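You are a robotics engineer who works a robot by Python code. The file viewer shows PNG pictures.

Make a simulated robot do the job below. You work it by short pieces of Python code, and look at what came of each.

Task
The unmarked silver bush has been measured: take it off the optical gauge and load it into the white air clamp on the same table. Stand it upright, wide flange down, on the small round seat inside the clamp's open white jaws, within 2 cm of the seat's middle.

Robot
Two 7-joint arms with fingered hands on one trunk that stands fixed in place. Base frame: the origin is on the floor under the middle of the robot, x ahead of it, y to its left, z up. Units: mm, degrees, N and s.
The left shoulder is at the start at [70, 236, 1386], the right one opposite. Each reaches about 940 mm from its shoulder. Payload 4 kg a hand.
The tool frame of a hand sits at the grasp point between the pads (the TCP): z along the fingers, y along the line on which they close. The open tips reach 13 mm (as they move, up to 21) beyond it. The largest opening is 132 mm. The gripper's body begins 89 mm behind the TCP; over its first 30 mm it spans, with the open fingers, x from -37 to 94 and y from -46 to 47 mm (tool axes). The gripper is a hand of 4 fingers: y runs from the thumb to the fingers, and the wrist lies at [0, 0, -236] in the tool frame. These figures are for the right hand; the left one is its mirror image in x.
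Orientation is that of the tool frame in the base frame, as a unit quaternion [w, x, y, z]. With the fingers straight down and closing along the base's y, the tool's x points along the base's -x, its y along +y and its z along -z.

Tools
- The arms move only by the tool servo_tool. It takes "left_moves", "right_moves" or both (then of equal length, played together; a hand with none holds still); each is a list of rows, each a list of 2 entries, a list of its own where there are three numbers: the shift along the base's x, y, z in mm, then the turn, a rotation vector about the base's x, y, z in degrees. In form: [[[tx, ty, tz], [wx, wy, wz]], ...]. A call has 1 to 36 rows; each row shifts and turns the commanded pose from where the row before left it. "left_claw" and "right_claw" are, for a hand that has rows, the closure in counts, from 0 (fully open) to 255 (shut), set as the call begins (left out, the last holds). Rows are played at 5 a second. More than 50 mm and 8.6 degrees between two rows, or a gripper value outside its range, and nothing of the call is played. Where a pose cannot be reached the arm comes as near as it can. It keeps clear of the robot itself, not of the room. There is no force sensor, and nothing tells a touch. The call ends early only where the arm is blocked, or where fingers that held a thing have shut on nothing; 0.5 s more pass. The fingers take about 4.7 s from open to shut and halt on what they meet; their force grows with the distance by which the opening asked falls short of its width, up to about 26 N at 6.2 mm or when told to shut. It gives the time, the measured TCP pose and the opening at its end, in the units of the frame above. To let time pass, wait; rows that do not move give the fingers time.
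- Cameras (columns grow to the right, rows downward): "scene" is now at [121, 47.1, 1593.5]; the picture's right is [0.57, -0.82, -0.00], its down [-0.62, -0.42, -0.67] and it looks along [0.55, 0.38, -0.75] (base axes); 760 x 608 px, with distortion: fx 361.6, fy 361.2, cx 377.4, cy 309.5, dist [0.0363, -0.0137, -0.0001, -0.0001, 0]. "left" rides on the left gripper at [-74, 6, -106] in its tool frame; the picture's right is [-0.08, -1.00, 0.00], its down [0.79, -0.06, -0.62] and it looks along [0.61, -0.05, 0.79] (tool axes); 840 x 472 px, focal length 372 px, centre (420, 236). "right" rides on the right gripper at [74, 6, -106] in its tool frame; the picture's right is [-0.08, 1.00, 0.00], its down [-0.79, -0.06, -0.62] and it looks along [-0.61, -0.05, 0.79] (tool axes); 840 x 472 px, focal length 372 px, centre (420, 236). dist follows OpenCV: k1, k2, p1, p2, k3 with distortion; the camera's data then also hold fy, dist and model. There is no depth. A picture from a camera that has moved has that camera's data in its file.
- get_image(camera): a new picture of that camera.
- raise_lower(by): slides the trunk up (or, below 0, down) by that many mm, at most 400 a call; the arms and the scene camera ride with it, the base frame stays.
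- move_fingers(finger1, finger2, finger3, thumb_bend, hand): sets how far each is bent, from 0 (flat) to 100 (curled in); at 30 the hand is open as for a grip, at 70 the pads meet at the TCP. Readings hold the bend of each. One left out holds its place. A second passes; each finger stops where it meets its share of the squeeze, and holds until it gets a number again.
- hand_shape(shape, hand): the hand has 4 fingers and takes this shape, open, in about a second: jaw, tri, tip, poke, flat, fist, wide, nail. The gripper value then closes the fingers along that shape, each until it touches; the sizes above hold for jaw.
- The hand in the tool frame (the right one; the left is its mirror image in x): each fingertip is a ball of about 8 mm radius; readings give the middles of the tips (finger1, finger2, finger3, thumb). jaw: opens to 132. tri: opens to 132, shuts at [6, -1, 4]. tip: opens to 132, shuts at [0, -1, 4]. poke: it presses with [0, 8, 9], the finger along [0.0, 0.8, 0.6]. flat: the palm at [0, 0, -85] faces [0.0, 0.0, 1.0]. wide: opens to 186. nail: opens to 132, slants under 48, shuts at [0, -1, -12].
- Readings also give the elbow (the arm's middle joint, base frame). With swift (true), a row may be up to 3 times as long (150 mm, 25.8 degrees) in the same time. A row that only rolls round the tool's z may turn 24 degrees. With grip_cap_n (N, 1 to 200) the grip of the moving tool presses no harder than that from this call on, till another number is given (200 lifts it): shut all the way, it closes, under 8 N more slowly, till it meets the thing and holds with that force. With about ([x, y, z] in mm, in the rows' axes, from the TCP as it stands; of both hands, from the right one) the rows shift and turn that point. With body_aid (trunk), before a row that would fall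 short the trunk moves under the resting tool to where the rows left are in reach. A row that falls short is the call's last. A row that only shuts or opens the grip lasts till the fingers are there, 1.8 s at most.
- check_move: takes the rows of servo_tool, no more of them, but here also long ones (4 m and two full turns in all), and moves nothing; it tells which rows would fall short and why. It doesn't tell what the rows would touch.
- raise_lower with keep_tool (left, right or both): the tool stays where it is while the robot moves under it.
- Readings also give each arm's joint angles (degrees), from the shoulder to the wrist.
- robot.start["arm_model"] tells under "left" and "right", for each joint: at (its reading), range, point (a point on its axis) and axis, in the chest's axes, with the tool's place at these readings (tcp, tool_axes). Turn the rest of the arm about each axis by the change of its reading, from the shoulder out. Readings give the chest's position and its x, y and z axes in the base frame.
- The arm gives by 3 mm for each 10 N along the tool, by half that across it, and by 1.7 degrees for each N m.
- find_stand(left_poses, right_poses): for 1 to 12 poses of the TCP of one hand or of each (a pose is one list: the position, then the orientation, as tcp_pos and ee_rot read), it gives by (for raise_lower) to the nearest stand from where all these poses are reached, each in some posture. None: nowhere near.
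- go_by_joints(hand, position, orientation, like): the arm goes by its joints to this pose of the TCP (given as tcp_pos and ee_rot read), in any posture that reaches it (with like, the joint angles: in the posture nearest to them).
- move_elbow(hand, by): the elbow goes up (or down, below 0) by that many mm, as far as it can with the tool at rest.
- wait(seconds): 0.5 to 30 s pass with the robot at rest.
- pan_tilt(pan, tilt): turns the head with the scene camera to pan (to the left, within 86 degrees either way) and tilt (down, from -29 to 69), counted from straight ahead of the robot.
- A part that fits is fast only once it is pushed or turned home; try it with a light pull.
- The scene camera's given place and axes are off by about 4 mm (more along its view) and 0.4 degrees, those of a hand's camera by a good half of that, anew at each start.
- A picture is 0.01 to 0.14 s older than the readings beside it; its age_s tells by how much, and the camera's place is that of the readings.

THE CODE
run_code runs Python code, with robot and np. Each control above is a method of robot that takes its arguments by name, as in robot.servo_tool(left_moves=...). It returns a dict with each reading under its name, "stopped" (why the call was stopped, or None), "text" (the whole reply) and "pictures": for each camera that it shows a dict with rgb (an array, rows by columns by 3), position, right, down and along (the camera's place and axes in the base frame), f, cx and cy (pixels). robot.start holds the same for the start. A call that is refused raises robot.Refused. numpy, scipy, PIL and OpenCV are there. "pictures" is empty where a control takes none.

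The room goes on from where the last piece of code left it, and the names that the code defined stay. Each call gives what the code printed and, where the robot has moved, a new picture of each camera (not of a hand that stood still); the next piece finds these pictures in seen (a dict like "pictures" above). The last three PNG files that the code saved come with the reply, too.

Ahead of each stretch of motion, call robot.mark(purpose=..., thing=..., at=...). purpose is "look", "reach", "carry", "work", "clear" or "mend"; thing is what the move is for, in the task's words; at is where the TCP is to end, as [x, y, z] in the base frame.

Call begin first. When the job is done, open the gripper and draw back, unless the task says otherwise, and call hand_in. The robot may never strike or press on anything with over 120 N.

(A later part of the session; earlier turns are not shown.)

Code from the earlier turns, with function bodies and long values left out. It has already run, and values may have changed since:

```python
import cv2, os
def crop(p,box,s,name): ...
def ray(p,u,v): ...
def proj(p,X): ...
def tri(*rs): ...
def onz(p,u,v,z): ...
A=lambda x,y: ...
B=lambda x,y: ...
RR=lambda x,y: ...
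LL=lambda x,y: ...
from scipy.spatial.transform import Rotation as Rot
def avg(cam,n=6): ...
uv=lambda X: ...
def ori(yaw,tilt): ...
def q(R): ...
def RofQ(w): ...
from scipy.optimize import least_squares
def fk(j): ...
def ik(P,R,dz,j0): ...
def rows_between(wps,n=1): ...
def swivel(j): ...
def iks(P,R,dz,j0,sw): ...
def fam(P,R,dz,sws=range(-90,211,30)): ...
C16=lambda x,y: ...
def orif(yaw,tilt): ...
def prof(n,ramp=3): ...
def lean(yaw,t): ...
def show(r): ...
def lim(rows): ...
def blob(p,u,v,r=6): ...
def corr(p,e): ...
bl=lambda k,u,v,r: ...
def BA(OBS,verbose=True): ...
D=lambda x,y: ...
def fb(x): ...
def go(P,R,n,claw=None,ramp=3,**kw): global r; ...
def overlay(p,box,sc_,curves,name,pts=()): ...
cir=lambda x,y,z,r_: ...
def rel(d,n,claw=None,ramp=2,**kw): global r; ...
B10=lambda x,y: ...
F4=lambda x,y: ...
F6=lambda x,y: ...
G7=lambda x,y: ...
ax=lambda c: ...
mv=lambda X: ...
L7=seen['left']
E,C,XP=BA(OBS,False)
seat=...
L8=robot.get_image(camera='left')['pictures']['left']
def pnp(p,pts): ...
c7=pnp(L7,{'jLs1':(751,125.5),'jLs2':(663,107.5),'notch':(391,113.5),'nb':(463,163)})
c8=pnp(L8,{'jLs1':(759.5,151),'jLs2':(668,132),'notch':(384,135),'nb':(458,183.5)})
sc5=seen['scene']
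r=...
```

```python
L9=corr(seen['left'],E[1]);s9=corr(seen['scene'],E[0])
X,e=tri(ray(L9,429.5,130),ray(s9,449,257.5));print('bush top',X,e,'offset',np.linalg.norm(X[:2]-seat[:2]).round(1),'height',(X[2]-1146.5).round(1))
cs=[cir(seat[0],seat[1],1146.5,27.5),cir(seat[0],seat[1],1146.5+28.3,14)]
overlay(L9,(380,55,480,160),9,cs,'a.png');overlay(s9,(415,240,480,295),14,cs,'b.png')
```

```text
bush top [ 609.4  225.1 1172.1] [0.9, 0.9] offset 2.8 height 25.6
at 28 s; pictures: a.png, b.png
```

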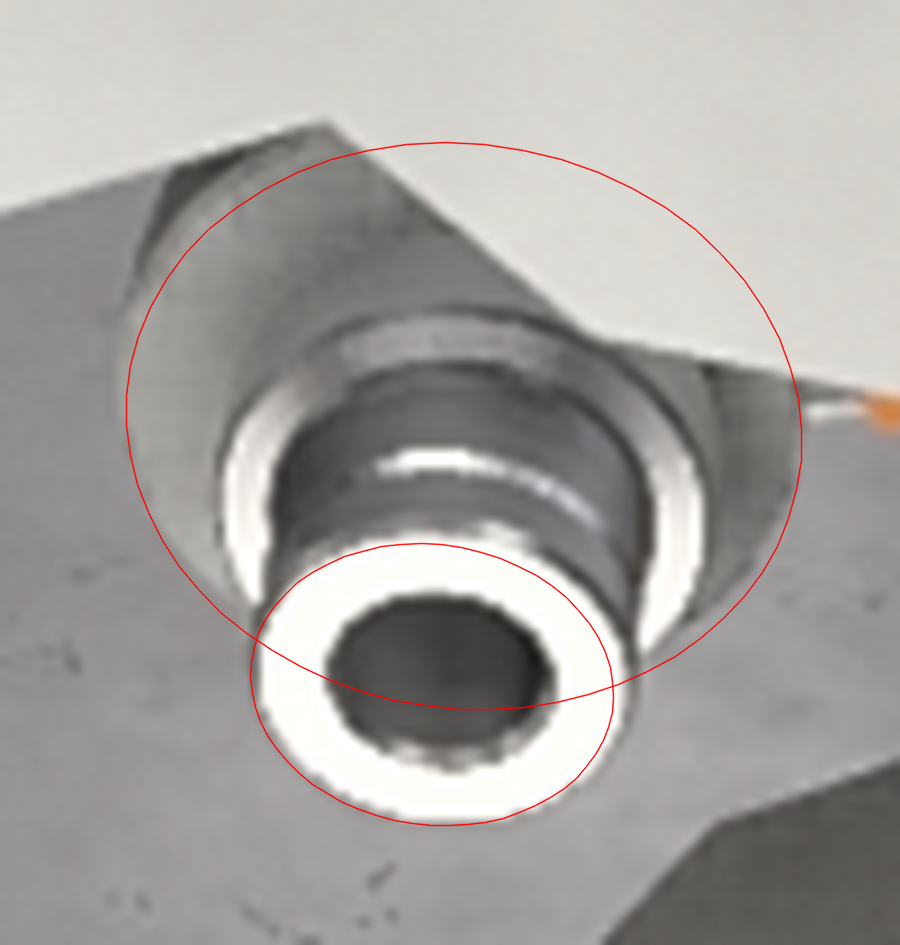

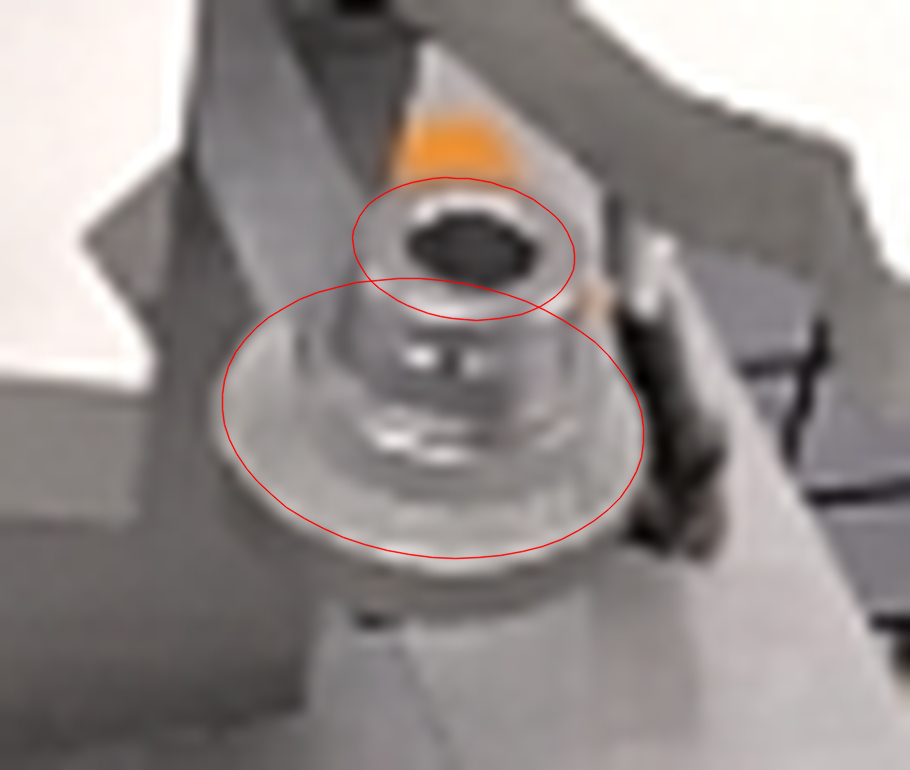

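Request:
hand_in()

```text
Handed in.
```

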